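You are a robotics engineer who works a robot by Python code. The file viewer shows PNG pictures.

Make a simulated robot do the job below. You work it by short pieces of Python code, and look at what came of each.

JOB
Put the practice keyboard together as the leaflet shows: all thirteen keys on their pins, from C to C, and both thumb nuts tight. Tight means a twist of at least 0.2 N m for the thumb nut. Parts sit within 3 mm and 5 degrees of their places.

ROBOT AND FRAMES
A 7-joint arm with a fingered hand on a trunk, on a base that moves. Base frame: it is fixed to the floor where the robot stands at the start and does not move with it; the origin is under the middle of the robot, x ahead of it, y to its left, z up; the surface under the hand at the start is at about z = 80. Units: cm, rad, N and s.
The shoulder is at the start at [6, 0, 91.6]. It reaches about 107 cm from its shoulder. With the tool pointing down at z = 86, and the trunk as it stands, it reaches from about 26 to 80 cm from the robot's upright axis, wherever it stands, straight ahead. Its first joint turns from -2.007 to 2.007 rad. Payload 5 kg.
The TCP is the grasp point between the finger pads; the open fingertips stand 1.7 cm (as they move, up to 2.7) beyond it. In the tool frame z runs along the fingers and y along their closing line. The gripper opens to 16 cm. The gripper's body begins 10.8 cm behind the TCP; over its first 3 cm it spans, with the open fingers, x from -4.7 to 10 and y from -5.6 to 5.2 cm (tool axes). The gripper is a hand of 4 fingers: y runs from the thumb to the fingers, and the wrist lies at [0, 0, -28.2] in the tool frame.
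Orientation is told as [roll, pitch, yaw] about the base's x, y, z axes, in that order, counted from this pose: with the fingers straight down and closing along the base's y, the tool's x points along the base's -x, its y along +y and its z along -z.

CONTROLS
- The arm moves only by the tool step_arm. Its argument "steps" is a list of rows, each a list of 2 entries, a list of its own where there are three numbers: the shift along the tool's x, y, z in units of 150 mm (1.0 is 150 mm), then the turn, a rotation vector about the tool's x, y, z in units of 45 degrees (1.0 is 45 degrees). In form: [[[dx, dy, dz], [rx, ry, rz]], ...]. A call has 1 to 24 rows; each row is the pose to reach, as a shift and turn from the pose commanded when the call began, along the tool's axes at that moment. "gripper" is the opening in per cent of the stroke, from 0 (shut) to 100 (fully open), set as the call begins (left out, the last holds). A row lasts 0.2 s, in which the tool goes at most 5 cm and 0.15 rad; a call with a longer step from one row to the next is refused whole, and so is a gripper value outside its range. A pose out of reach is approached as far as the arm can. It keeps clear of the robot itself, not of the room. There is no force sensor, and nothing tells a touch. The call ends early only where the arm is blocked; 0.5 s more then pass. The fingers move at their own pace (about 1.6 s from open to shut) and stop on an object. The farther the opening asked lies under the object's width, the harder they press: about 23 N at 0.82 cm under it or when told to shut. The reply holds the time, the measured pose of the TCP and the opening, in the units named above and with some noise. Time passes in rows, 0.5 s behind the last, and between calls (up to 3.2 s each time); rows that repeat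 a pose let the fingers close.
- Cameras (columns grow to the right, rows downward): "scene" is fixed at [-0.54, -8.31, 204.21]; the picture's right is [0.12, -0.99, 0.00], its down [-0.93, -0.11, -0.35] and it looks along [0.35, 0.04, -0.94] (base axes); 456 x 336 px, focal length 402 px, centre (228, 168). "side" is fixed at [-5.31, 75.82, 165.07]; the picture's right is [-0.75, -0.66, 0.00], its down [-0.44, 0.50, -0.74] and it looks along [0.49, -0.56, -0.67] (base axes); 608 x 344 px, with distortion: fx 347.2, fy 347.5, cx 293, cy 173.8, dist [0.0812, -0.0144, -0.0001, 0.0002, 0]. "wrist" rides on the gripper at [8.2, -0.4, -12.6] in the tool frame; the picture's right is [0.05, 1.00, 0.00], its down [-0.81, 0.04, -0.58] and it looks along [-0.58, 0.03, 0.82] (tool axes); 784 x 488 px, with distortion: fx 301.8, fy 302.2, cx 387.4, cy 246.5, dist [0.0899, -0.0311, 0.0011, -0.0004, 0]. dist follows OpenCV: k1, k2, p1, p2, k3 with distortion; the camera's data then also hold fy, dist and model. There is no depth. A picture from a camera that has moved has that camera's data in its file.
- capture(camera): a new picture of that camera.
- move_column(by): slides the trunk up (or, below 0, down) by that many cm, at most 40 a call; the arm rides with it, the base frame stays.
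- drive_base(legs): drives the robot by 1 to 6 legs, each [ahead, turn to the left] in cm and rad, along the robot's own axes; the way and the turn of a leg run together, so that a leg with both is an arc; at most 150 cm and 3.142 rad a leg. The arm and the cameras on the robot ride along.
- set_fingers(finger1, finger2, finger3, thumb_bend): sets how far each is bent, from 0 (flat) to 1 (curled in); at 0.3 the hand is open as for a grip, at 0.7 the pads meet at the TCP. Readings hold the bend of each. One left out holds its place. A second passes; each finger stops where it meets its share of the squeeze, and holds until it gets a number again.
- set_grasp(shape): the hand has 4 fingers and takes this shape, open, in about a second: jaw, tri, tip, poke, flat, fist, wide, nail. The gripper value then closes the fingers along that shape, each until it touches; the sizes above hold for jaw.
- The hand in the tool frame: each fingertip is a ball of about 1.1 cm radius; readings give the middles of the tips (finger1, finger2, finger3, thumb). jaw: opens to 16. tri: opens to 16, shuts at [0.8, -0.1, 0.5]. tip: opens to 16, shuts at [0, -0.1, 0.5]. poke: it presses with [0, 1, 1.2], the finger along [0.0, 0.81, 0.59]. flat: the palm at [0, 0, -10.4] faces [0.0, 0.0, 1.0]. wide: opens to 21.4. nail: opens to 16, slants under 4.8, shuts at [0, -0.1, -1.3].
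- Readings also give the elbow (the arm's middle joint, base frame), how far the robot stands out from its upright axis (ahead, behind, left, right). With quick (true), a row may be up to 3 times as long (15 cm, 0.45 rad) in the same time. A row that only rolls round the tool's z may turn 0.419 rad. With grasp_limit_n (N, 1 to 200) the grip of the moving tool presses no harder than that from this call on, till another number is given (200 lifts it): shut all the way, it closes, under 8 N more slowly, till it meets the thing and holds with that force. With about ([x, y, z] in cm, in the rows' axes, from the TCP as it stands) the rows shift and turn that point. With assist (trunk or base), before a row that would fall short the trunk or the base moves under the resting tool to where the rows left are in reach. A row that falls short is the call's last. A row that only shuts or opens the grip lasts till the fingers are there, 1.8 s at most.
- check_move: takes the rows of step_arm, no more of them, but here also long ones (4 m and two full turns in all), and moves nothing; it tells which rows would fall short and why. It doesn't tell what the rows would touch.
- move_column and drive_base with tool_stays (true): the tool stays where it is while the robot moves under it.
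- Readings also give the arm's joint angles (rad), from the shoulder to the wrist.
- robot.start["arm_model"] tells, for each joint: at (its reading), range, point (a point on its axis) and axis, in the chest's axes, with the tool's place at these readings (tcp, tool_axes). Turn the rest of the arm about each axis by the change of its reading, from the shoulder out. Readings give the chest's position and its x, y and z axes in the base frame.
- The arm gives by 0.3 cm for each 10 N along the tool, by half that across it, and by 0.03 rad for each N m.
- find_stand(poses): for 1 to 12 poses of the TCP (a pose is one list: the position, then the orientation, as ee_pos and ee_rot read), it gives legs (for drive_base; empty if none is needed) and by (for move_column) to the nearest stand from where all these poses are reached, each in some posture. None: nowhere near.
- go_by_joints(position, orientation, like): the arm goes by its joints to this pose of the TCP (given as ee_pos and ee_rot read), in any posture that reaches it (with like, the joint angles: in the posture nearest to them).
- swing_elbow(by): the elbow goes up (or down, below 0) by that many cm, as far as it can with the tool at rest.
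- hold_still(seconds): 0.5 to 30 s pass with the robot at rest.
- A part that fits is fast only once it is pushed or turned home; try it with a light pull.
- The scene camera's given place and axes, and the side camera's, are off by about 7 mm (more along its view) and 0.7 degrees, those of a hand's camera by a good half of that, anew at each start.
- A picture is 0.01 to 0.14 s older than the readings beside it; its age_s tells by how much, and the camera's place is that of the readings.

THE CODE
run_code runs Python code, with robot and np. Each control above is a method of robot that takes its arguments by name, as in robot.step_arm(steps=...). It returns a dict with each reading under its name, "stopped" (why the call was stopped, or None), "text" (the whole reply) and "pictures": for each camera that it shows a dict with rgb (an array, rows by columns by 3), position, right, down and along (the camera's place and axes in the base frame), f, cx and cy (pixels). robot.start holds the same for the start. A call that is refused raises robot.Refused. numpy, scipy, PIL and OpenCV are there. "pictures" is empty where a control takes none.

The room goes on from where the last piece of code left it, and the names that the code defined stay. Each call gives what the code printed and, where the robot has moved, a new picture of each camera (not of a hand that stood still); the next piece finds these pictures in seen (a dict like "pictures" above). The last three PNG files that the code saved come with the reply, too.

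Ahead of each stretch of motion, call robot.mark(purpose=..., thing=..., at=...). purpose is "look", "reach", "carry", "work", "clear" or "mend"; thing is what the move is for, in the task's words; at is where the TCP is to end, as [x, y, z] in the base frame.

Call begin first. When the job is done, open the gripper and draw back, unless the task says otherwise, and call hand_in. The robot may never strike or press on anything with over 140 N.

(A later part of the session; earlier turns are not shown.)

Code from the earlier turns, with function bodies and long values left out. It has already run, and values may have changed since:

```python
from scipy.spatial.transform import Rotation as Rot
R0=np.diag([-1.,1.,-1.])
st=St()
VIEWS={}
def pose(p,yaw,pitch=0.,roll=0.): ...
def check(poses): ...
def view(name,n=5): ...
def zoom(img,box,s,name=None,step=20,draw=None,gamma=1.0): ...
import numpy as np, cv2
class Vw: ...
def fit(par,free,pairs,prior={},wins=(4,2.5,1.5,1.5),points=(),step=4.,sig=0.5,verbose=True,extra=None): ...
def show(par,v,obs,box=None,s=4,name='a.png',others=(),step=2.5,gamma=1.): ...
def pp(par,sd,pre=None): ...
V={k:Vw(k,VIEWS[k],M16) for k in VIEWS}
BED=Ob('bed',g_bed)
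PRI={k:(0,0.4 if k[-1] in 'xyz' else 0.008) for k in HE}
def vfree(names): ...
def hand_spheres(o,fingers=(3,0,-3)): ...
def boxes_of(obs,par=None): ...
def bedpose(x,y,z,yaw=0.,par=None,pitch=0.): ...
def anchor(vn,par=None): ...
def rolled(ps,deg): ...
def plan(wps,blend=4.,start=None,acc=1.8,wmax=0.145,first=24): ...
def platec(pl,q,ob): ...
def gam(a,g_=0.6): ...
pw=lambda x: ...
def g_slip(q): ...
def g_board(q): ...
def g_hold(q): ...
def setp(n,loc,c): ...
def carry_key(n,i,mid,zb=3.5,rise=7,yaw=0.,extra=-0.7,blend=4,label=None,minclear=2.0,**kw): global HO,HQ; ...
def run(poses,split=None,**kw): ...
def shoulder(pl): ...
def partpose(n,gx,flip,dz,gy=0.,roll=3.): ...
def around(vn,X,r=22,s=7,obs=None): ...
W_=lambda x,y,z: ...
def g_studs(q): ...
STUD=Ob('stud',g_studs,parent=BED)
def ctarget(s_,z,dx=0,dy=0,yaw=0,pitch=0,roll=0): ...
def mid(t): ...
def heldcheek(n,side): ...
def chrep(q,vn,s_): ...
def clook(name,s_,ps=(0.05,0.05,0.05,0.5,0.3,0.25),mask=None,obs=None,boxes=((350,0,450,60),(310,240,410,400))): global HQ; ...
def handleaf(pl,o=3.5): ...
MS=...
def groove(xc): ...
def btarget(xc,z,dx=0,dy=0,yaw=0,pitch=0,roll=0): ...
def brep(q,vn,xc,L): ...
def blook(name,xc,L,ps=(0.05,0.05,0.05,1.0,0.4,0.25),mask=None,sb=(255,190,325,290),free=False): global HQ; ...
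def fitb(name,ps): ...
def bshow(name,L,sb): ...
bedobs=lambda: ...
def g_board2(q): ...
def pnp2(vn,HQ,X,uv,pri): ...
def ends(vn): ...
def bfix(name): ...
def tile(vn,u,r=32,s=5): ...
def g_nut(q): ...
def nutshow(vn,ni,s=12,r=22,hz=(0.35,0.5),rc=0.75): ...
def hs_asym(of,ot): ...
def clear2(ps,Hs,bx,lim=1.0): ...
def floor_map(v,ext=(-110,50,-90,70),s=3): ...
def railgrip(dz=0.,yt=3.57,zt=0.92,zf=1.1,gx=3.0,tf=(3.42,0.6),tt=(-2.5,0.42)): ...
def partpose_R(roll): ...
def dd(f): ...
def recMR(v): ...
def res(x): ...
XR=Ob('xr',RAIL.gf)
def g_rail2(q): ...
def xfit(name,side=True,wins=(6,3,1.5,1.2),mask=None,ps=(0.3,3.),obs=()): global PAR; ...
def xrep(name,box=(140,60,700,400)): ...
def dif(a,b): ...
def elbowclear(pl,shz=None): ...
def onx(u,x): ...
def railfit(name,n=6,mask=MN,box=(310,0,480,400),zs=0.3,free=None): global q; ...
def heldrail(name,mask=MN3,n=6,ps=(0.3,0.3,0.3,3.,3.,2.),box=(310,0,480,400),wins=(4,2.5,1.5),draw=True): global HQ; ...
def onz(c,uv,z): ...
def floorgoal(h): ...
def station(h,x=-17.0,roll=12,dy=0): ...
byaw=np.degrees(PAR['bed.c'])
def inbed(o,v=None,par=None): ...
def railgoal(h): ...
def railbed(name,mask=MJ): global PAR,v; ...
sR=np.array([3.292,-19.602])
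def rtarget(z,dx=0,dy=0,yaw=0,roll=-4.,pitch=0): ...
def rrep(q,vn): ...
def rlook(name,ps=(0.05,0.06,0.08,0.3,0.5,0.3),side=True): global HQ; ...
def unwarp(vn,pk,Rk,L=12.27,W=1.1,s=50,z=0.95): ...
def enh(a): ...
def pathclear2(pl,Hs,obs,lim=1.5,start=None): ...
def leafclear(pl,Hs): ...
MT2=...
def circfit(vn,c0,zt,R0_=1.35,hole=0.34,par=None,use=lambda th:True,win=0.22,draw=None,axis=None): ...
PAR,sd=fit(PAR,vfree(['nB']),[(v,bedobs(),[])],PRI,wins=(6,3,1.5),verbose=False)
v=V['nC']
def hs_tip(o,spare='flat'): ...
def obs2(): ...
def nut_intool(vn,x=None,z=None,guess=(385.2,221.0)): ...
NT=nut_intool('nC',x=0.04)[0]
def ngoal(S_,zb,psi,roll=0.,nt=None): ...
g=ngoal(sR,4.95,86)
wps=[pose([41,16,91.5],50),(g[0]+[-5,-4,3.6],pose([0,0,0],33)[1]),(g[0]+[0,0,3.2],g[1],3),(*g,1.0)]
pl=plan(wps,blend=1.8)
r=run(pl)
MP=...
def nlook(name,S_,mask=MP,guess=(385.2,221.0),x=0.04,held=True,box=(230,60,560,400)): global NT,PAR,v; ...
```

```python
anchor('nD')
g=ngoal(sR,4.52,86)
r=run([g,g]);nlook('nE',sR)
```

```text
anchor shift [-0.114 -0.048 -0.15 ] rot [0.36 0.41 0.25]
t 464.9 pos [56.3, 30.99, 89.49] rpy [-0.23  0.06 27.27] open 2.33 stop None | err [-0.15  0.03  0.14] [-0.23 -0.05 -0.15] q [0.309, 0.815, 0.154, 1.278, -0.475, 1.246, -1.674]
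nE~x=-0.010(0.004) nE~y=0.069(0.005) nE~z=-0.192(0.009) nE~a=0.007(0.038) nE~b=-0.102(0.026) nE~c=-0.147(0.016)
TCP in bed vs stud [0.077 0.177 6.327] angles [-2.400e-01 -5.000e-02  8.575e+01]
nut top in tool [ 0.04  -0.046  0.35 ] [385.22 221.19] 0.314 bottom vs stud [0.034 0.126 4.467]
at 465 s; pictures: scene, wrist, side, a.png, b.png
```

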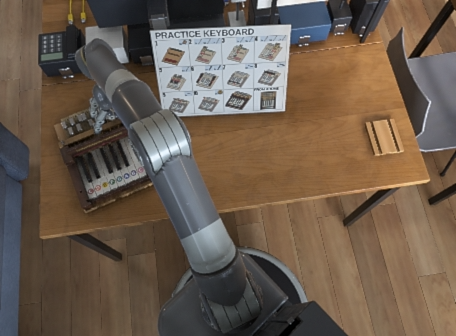

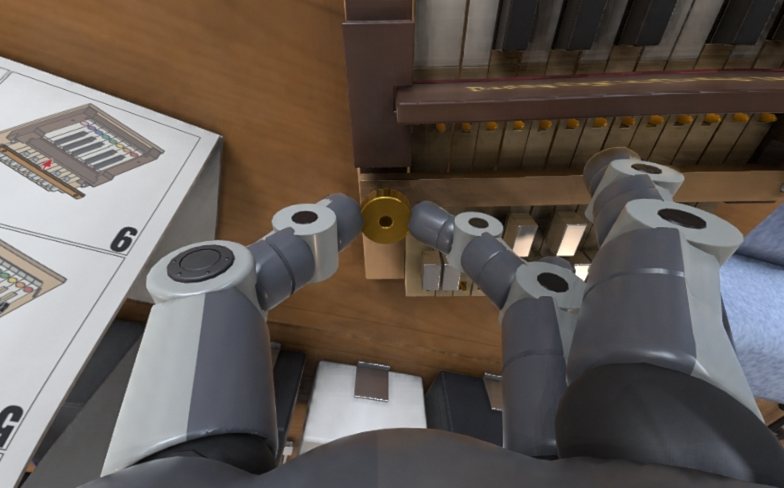

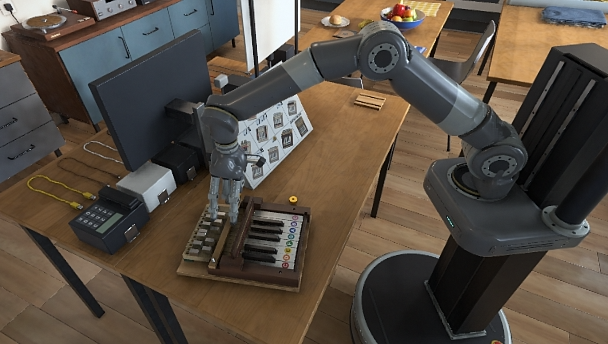

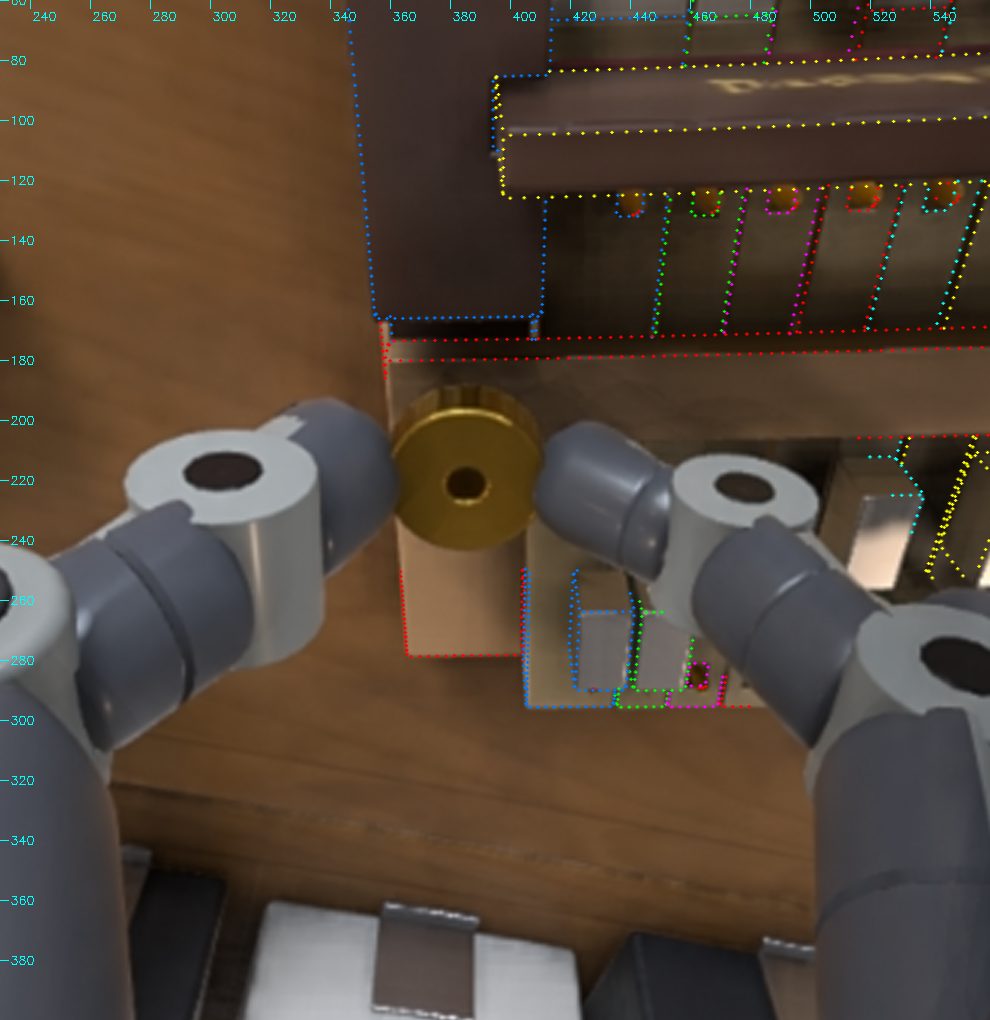

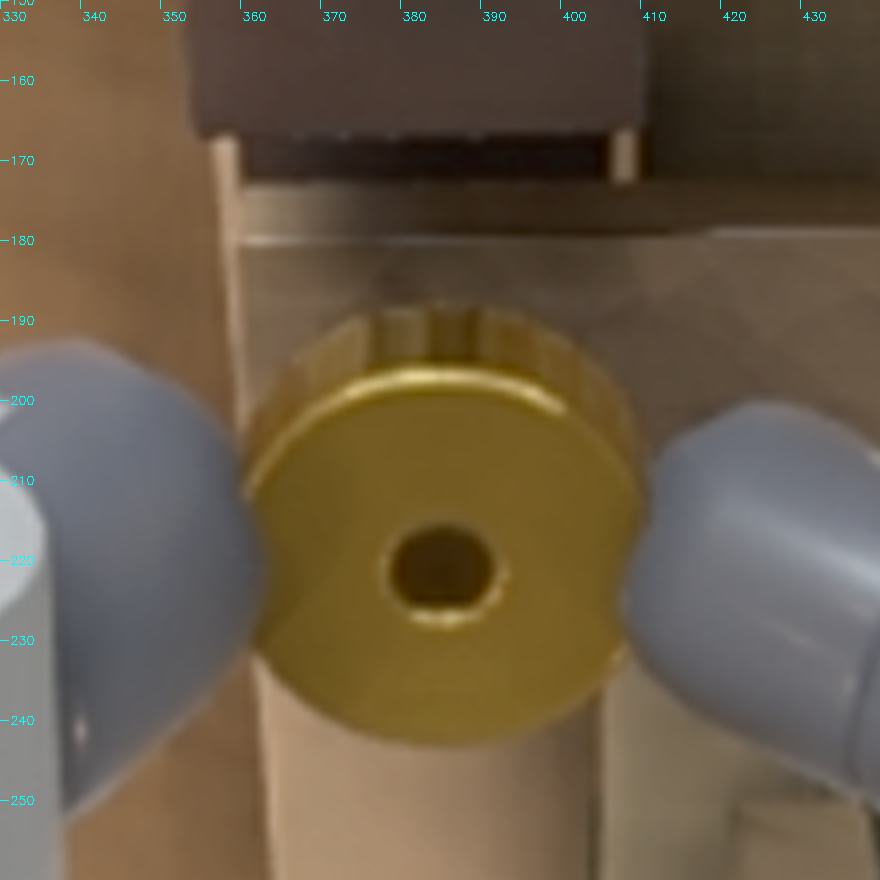

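```python
pb,Rb=BED.T(PAR)
g=(st.p+Rb@[-0.03,-0.125,0.0],st.R)
r=run([g,g]);nlook('nF',sR)
```

```text
t 465.6 pos [56.51, 30.86, 89.42] rpy [-0.23  0.06 27.27] open 2.33 stop None | err [0.02 0.02 0.07] [-0.23 -0.05 -0.15] q [0.312, 0.812, 0.154, 1.281, -0.475, 1.244, -1.676]
nF~x=-0.144(0.004) nF~y=0.031(0.005) nF~z=0.000(0.009) nF~a=0.074(0.038) nF~b=-0.163(0.026) nF~c=-0.090(0.016)
TCP in bed vs stud [ 0.015 -0.07   6.464] angles [-0.19 -0.14 85.77]
nut top in tool [0.04  0.028 0.355] [386.71 221.21] 0.316 bottom vs stud [-0.019 -0.046  4.599]
at 466 s; pictures: scene, wrist, side, a.png, b.png
```

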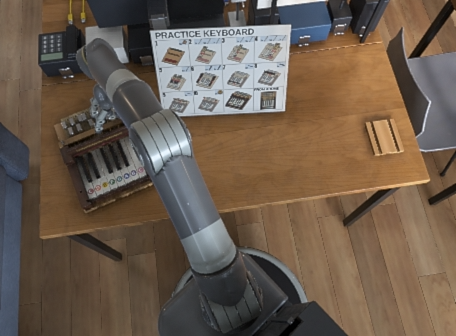

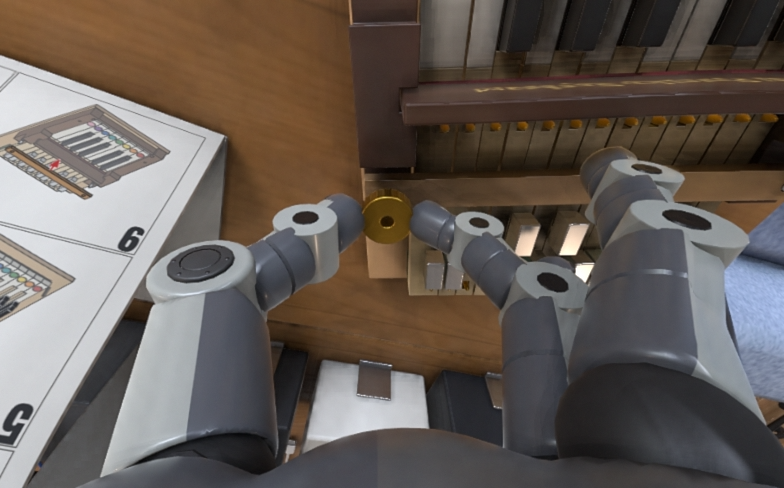

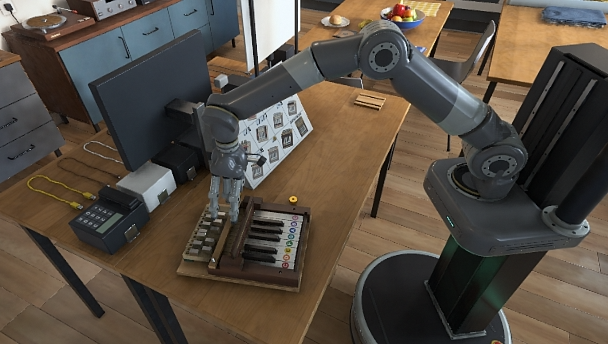

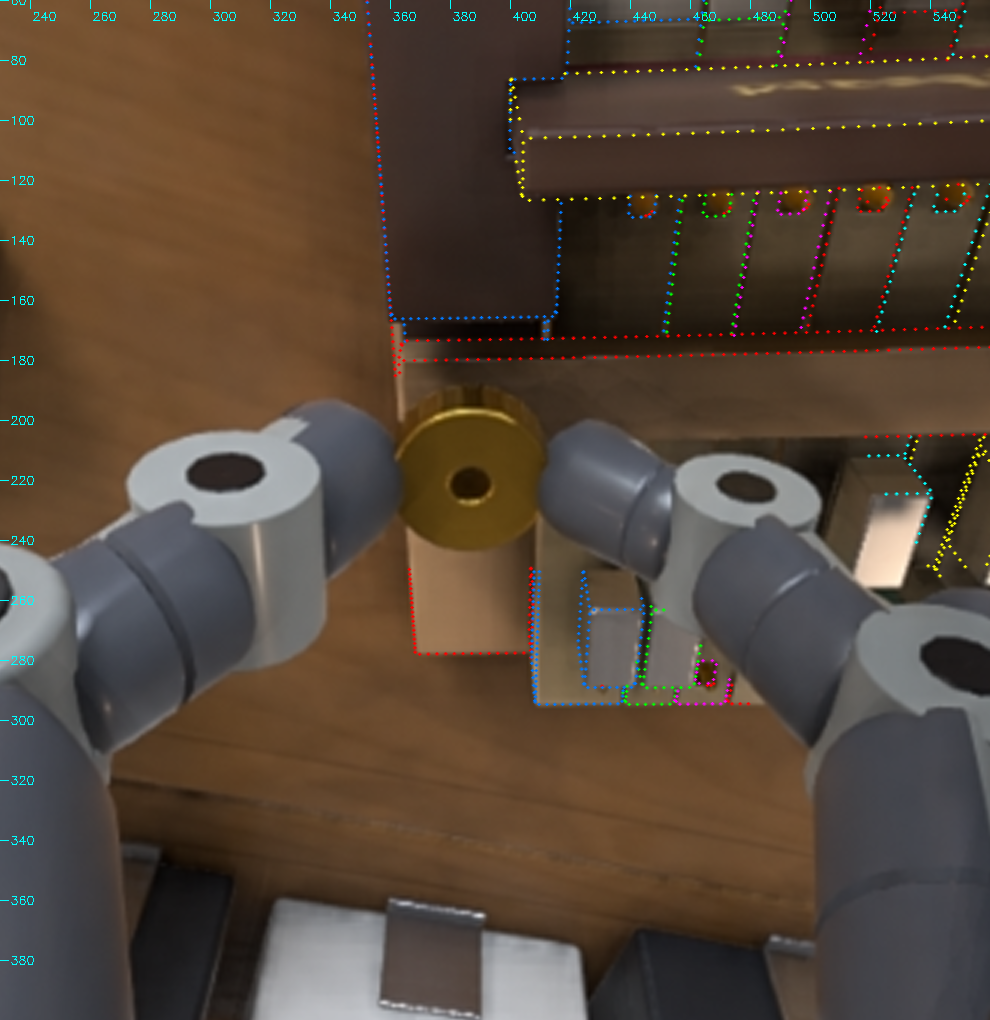

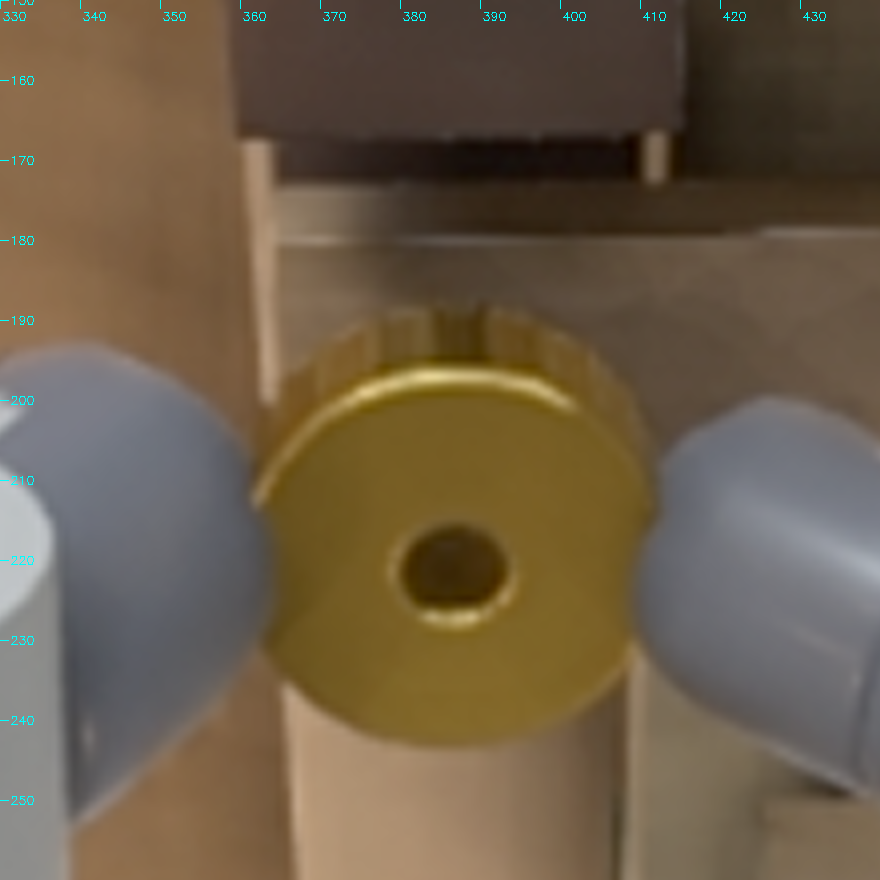

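```python
robot.mark(purpose='work',thing='thumb nut',at=[float(a) for a in bedpose(sR[0],sR[1],5.9)[0]])
p0=st.p.copy()
r=run([(p0+Rb@[0.01,0.03,-z],st.R) for z in (0.15,0.32,0.48)]);print(r['fingertips']);nlook('nG',sR)
```

```text
t 466.7 pos [56.46, 30.91, 88.82] rpy [-0.23  0.11 27.27] open 2.33 stop None | err [-0.02  0.04 -0.05] [-0.26 -0.   -0.15] q [0.311, 0.82, 0.154, 1.283, -0.473, 1.236, -1.67]
[[2.99, 9.54, 0.53], [0.04, 2.14, 0.63], [-2.98, 9.55, 0.54], [0.02, -2.36, 0.23]]
nG~x=-0.034(0.004) nG~y=-0.042(0.005) nG~z=0.047(0.009) nG~a=0.038(0.039) nG~b=-0.164(0.026) nG~c=-0.081(0.017)
TCP in bed vs stud [ 0.037 -0.033  5.952] angles [-2.100e-01 -6.000e-02  8.576e+01]
nut top in tool [0.04  0.034 0.341] [386.81 221.36] 0.312 bottom vs stud [ 1.000e-03 -4.000e-03  4.102e+00]
at 467 s; pictures: scene, wrist, side, a.png, b.png
```

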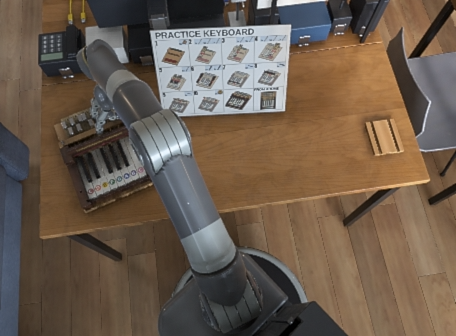

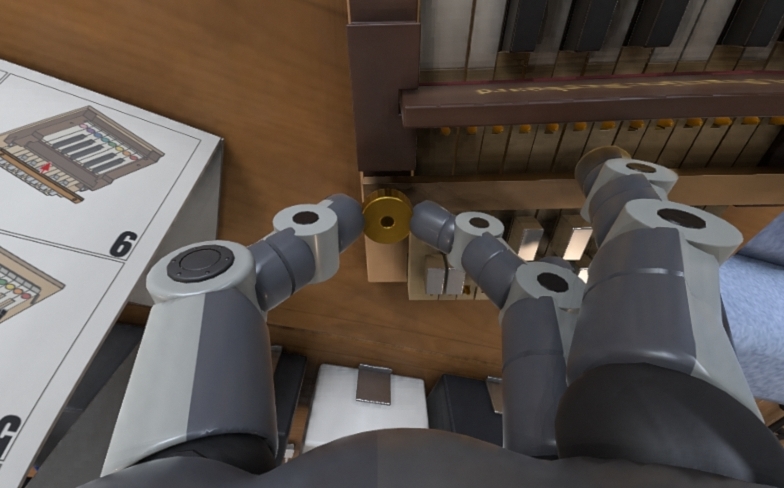

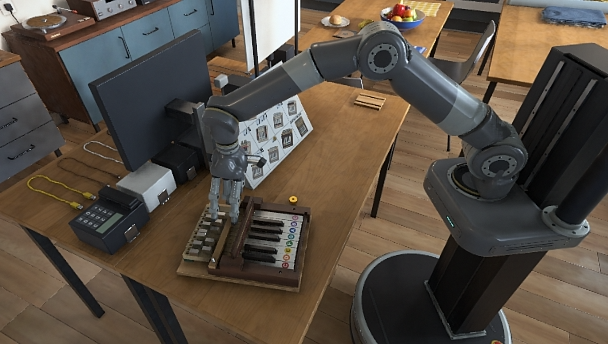

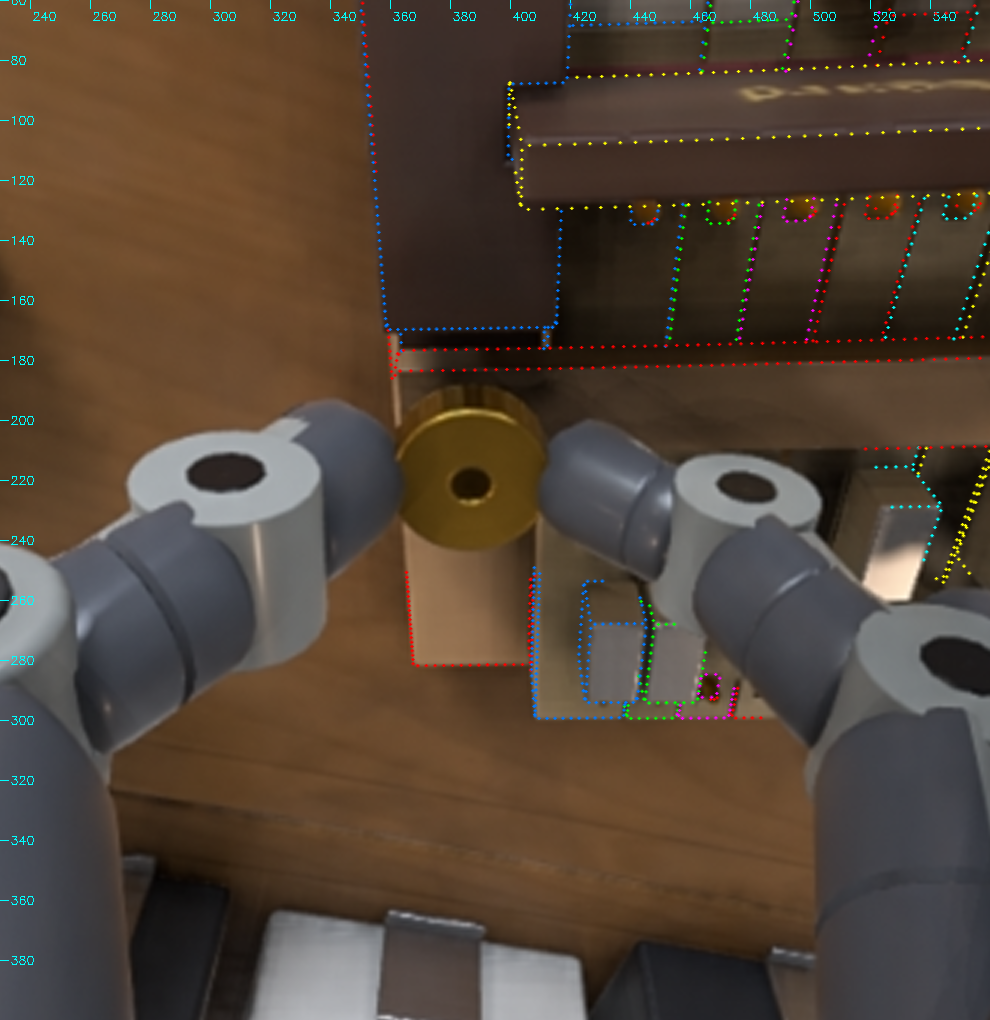

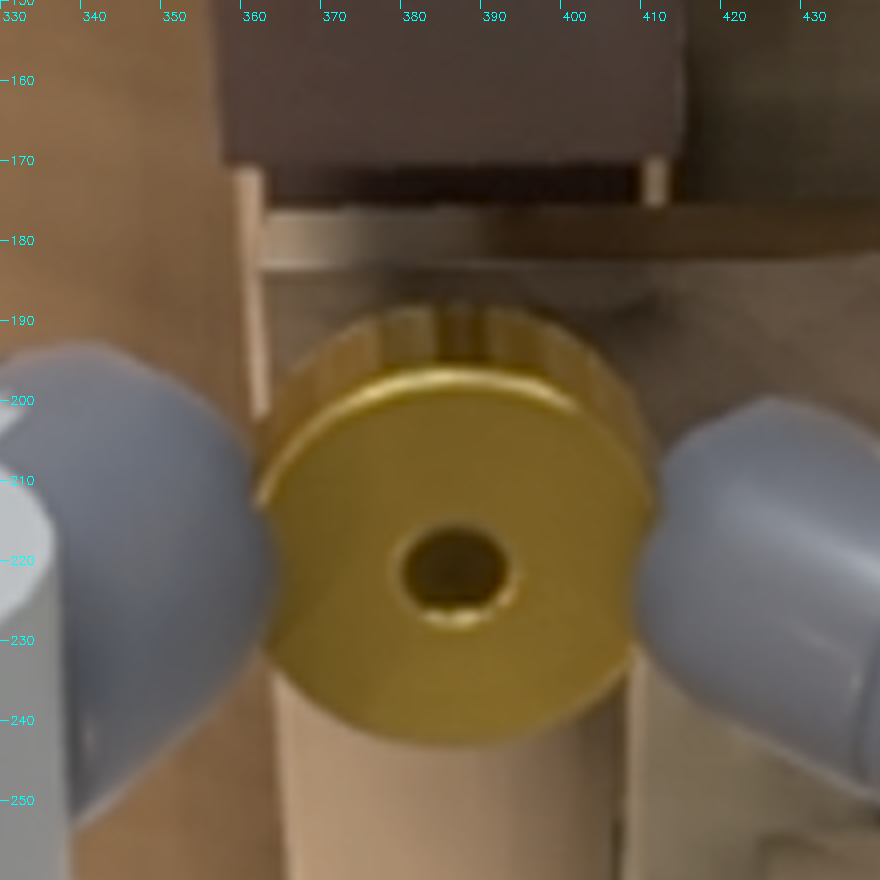

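```python
p0=st.p.copy()
r=run([(p0+Rb@[0,0,-z],st.R) for z in (0.15,0.3,0.45)]);print(r['fingertips']);nlook('nH',sR)
```

```text
t 467.6 pos [56.56, 31.02, 88.52] rpy [-0.23  0.06 27.27] open 2.33 stop None | err [0.08 0.15 0.1 ] [-0.23 -0.05 -0.15] q [0.311, 0.826, 0.154, 1.283, -0.471, 1.227, -1.667]
[[2.99, 9.54, 0.53], [0.04, 2.14, 0.63], [-2.98, 9.55, 0.54], [0.02, -2.36, 0.23]]
nH~x=-0.049(0.003) nH~y=0.012(0.004) nH~z=-0.017(0.009) nH~a=0.028(0.039) nH~b=-0.184(0.025) nH~c=-0.144(0.017)
TCP in bed vs stud [ 0.094 -0.01   5.522] angles [-0.24 -0.13 85.66]
nut top in tool [0.04  0.035 0.33 ] [386.84 221.48] 0.307 bottom vs stud [0.06  0.02  3.682]
at 468 s; pictures: scene, wrist, side, a.png, b.png
```

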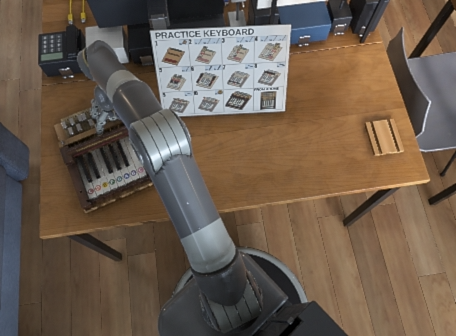

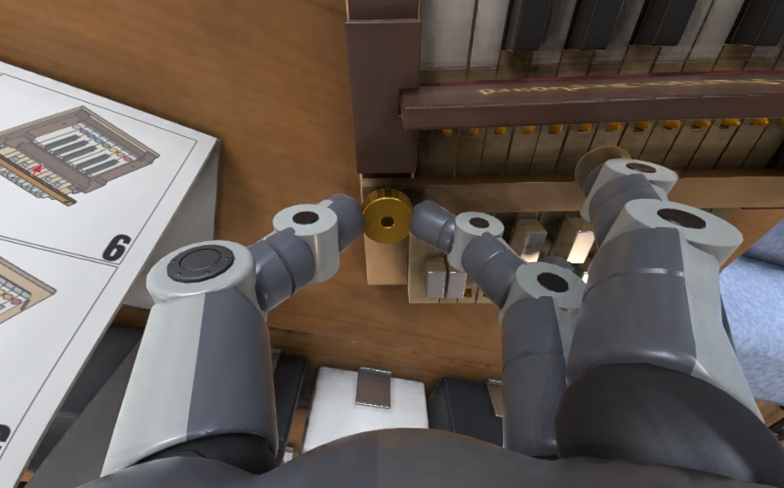

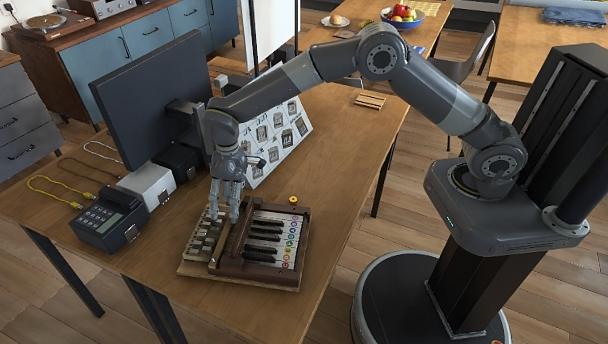

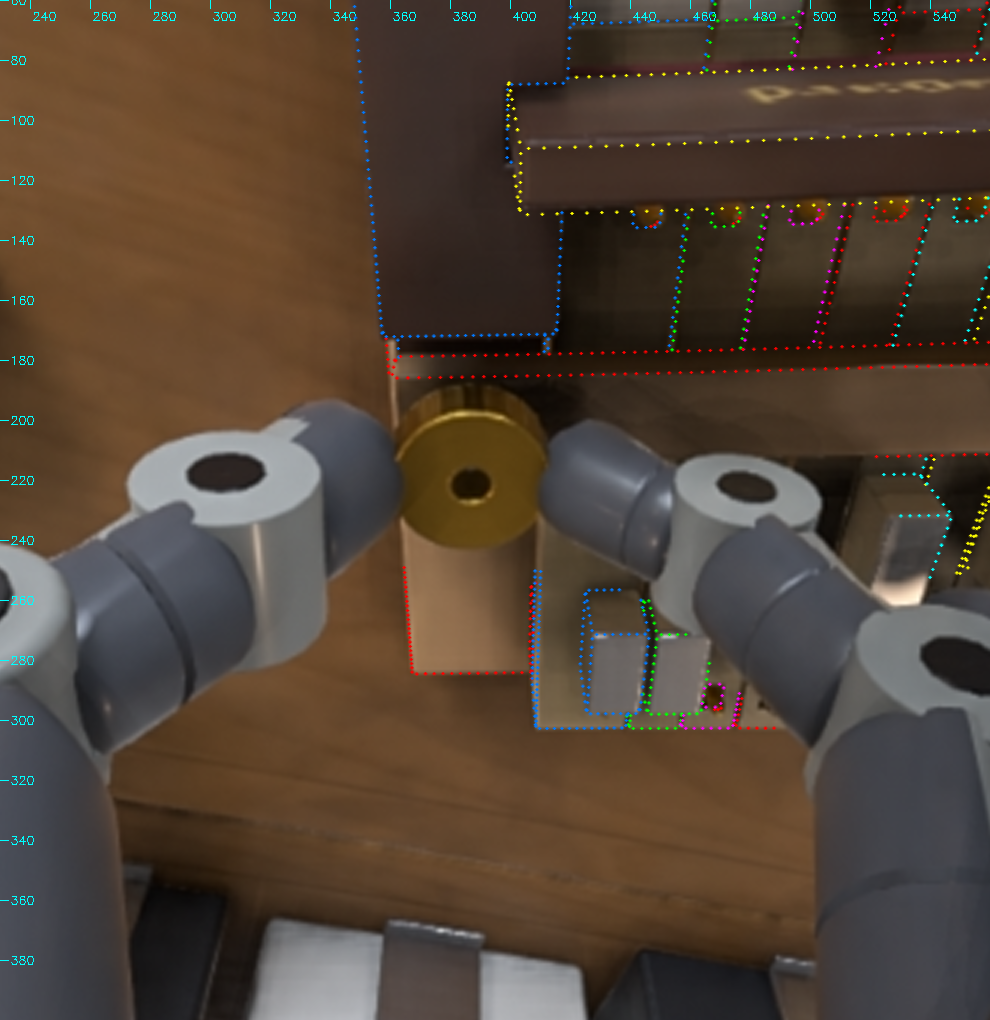

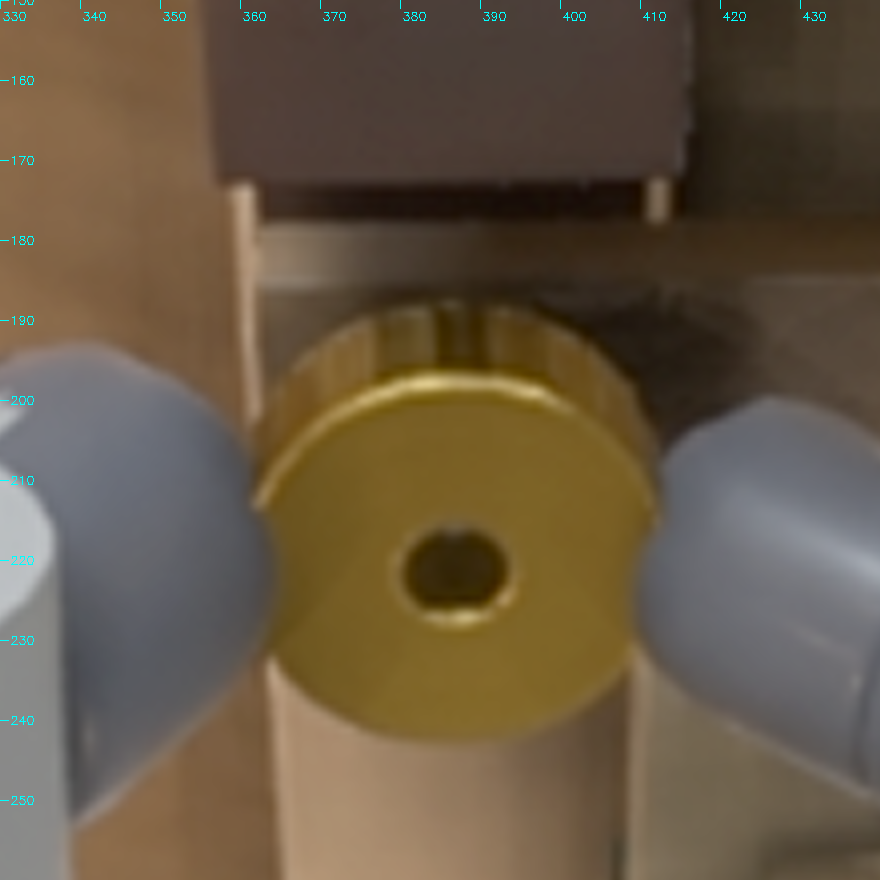

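```python
p0=st.p.copy()
r=run([(p0+Rb@[-0.07,-0.01,-z],st.R) for z in (0.1,0.22,0.33)]);print(r['fingertips']);nlook('nI',sR)
```

```text
t 468.2 pos [56.59, 30.9, 88.29] rpy [-0.11  0.06 27.27] open 2.33 stop None | err [0.16 0.08 0.2 ] [-0.13 -0.   -0.15] q [0.312, 0.826, 0.154, 1.288, -0.468, 1.218, -1.665]
[[2.99, 9.54, 0.53], [0.04, 2.14, 0.63], [-2.98, 9.55, 0.54], [0.04, -2.29, 0.24]]
nI~x=-0.112(0.003) nI~y=-0.050(0.005) nI~z=-0.028(0.009) nI~a=-0.022(0.040) nI~b=-0.124(0.025) nI~c=-0.152(0.017)
TCP in bed vs stud [ 3.20e-02 -3.00e-03  5.31e+00] angles [-0.2  -0.11 85.7 ]
nut top in tool [0.04  0.029 0.31 ] [386.73 221.67] 0.312 bottom vs stud [-3.00e-03  2.30e-02  3.49e+00]
at 468 s; pictures: scene, wrist, side, a.png, b.png
```

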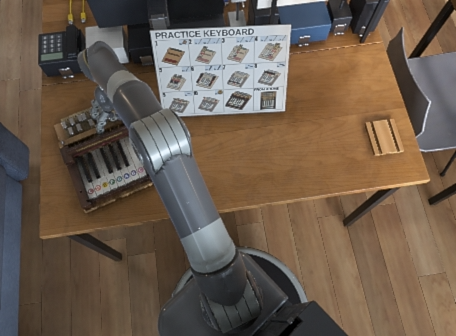

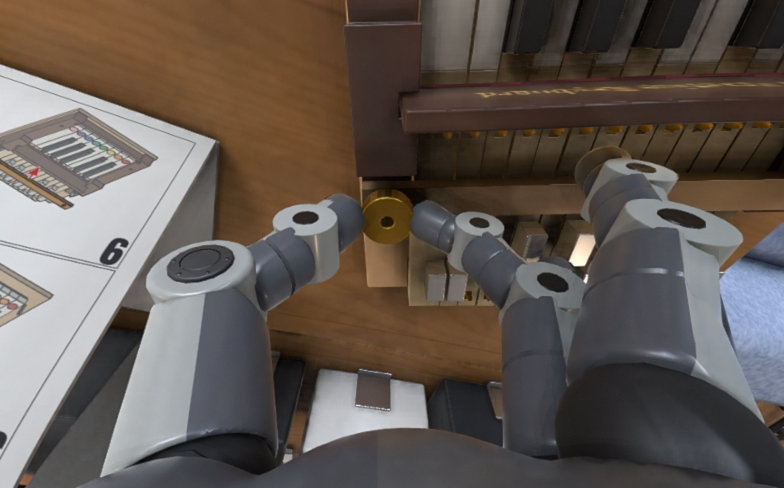

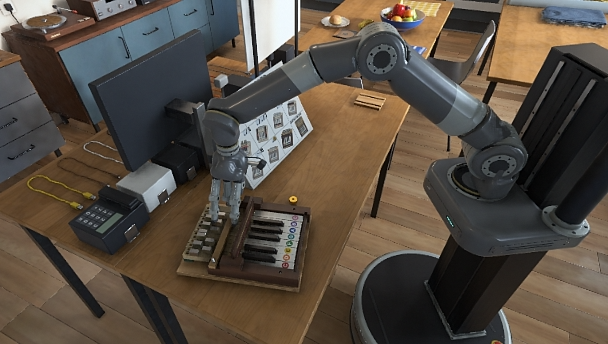

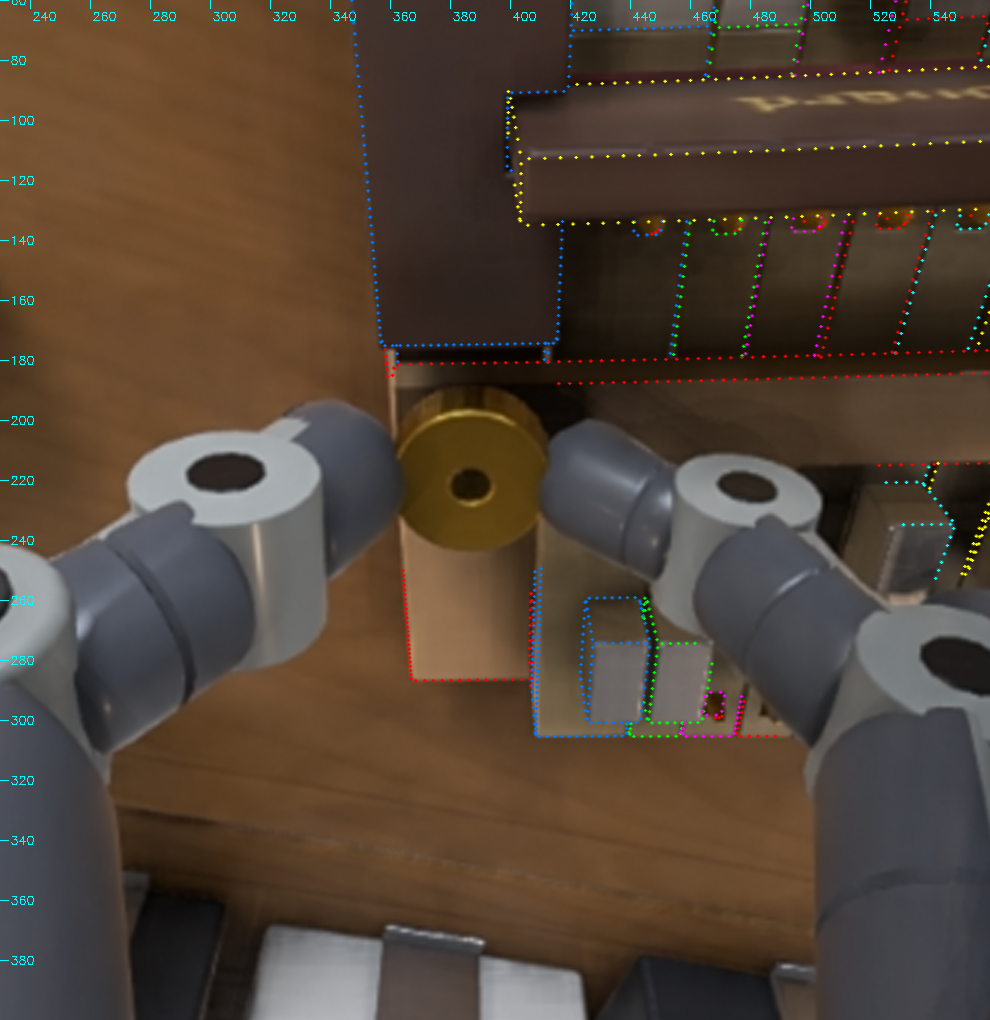

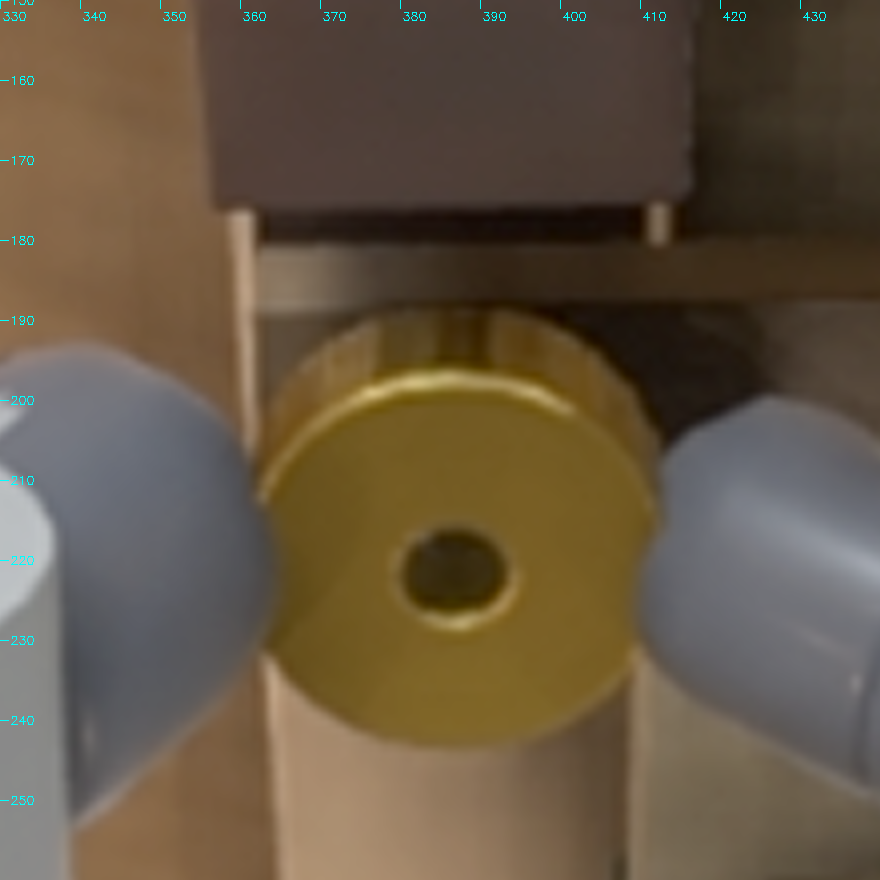

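```python
bx=boxes_of(obs2())
for zt,roll in ((5.3,0),(5.1,3),(5.1,5)):
  print('TCP z',zt,'roll',roll)
  for psi in (100,95,90,86,70,62,58,54,50):
    p=bedpose(sR[0],sR[1],zt)[0];R=rolled(pose(p,psi+byaw-90),roll)[1];p=p-R@[0,0,0.5]+[0,0,-0.5]
    print('  ',psi,'closed',clear2((p,R),hs_tip(2.5,'drift'),bx,0.5),'open',clear2((p,R),hs_tip(3.2,'flat'),bx,0.5))
```

```text
TCP z 5.3 roll 0
   100 closed {'sboard': (-1.09, '1')} open {'sboard': (-1.2, '1')}
   95 closed {'sk3': (0.36, '3'), 'sboard': (-0.3, '1')} open {'sboard': (-0.54, '1')}
   90 closed {'sk3': (0.29, '3')} open {}
   86 closed {'sk3': (0.24, '3')} open {}
   70 closed {'sA': (0.24, '3')} open {}
   62 closed {'sA': (0.23, '3'), 'sk3': (0.4, '1'), 'sk1': (0.49, '1'), 'scR': (0.17, 'T')} open {'scR': (0.28, 'T')}
   58 closed {'sA': (0.26, '3'), 'sk3': (0.33, '1'), 'scR': (0.0, 'T')} open {'scR': (0.1, 'T')}
   54 closed {'sk3': (0.27, '1'), 'scR': (-0.17, 'T')} open {'scR': (-0.08, 'T')}
   50 closed {'sk3': (0.23, '1'), 'scR': (-0.34, 'T')} open {'scR': (-0.26, 'T')}
TCP z 5.1 roll 3
   100 closed {'sboard': (-1.09, '1'), 'xr': (0.48, '2')} open {'sboard': (-0.97, '1')}
   95 closed {'sboard': (-0.29, '1'), 'xr': (0.48, '2')} open {'sboard': (-0.49, '1')}
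   90 closed {'xr': (0.48, '2')} open {}
   86 closed {'xr': (0.48, '2')} open {}
   70 closed {'scR': (0.49, 'T'), 'xr': (0.48, '2')} open {}
   62 closed {'scR': (0.14, 'T'), 'xr': (0.46, 'T')} open {'scR': (0.26, 'T')}
   58 closed {'scR': (-0.03, 'T'), 'xr': (0.45, 'T')} open {'scR': (0.07, 'T')}
   54 closed {'scR': (-0.21, 'T'), 'xr': (0.46, 'T')} open {'scR': (-0.11, 'T')}
   50 closed {'scR': (-0.38, 'T'), 'xr': (0.47, 'T')} open {'scR': (-0.3, 'T')}
TCP z 5.1 roll 5
   100 closed {'sboard': (-1.09, '1')} open {'sboard': (-0.54, '1')}
   95 closed {'sboard': (-0.29, '1')} open {'sboard': (-0.25, '1')}
   90 closed {} open {}
   86 closed {} open {}
   70 closed {'scR': (0.49, 'T'), 'xr': (0.44, 'T')} open {}
   62 closed {'scR': (0.14, 'T'), 'xr': (0.39, 'T')} open {'scR': (0.25, 'T')}
   58 closed {'scR': (-0.03, 'T'), 'xr': (0.38, 'T')} open {'scR': (0.07, 'T')}
   54 closed {'scR': (-0.21, 'T'), 'xr': (0.38, 'T')} open {'scR': (-0.11, 'T')}
   50 closed {'scR': (-0.38, 'T'), 'xr': (0.39, 'T')} open {'scR': (-0.3, 'T')}
at 468 s; pictures: none, as the robot has not moved
```

```python
def turn_about(ps,axis_pt,deg,dz=0.):
    Q=Rot.from_rotvec([0,0,np.radians(deg)]).as_matrix();return (axis_pt+Q@(ps[0]-axis_pt)+[0,0,dz],Q@ps[1])
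def nheight(name,S_,guess=None,z0=4.9):
    v=V[name];c=v.cam(PAR);pb,Rb=BED.T(PAR);X0=pb+Rb@[S_[0],S_[1],z0]
    o=circfit(name,X0,X0[2]);X=np.r_[o['hole'][0],X0[2]];d=X-c.p
    t=((X0[:2]-c.p[:2])@d[:2])/(d[:2]@d[:2]);Y=c.p+t*d;L=Rb.T@(Y-pb)-np.r_[S_,0]
    print('nut top z %.3f (bottom %.3f)  side offset %.3f  hole r %.3f'%(L[2],L[2]-1.51,np.hypot(*L[:2]),o['hole'][1]*t));return L[2]
print(nheight('nI',sR,z0=5.0))
axp=st.p+st.R@[NT[0],NT[1],0]
ps0=(st.p.copy(),st.R.copy())
pl=[turn_about(ps0,axp,-a,dz=-0.04*a/22) for a in (4,11,18,22.5)]
r=run(pl);print(r['fingertips'],r['opening'])
nlook('nJ',sR);nheight('nJ',sR,z0=5.0)
```

```text
nut top z 4.991 (bottom 3.481)  side offset 0.028  hole r 0.312
4.991125378638742
t 469.5 pos [56.47, 30.83, 88.33] rpy [ 0.17 -0.11  4.58] open 2.34 stop None | err [0.05 0.02 0.28] [ 0.18 -0.1  -0.34] q [0.264, 0.82, 0.073, 1.292, -0.396, 1.211, -1.307]
[[2.99, 9.54, 0.53], [0.04, 2.14, 0.63], [-2.98, 9.55, 0.54], [0.04, -2.29, 0.24]] 2.34
nJ~x=-0.023(0.003) nJ~y=-0.006(0.003) nJ~z=-0.081(0.009) nJ~a=-0.070(0.034) nJ~b=-0.062(0.031) nJ~c=0.122(0.016)
TCP in bed vs stud [ 4.000e-03 -3.700e-02  5.242e+00] angles [-5.000e-02 -1.400e-01  6.324e+01]
nut top in tool [0.04  0.032 0.222] [386.79 222.59] 0.313 bottom vs stud [-0.014  0.007  3.511]
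nut top z 4.988 (bottom 3.478)  side offset 0.002  hole r 0.314
at 469 s; pictures: scene, wrist, side, a.png, b.png
```

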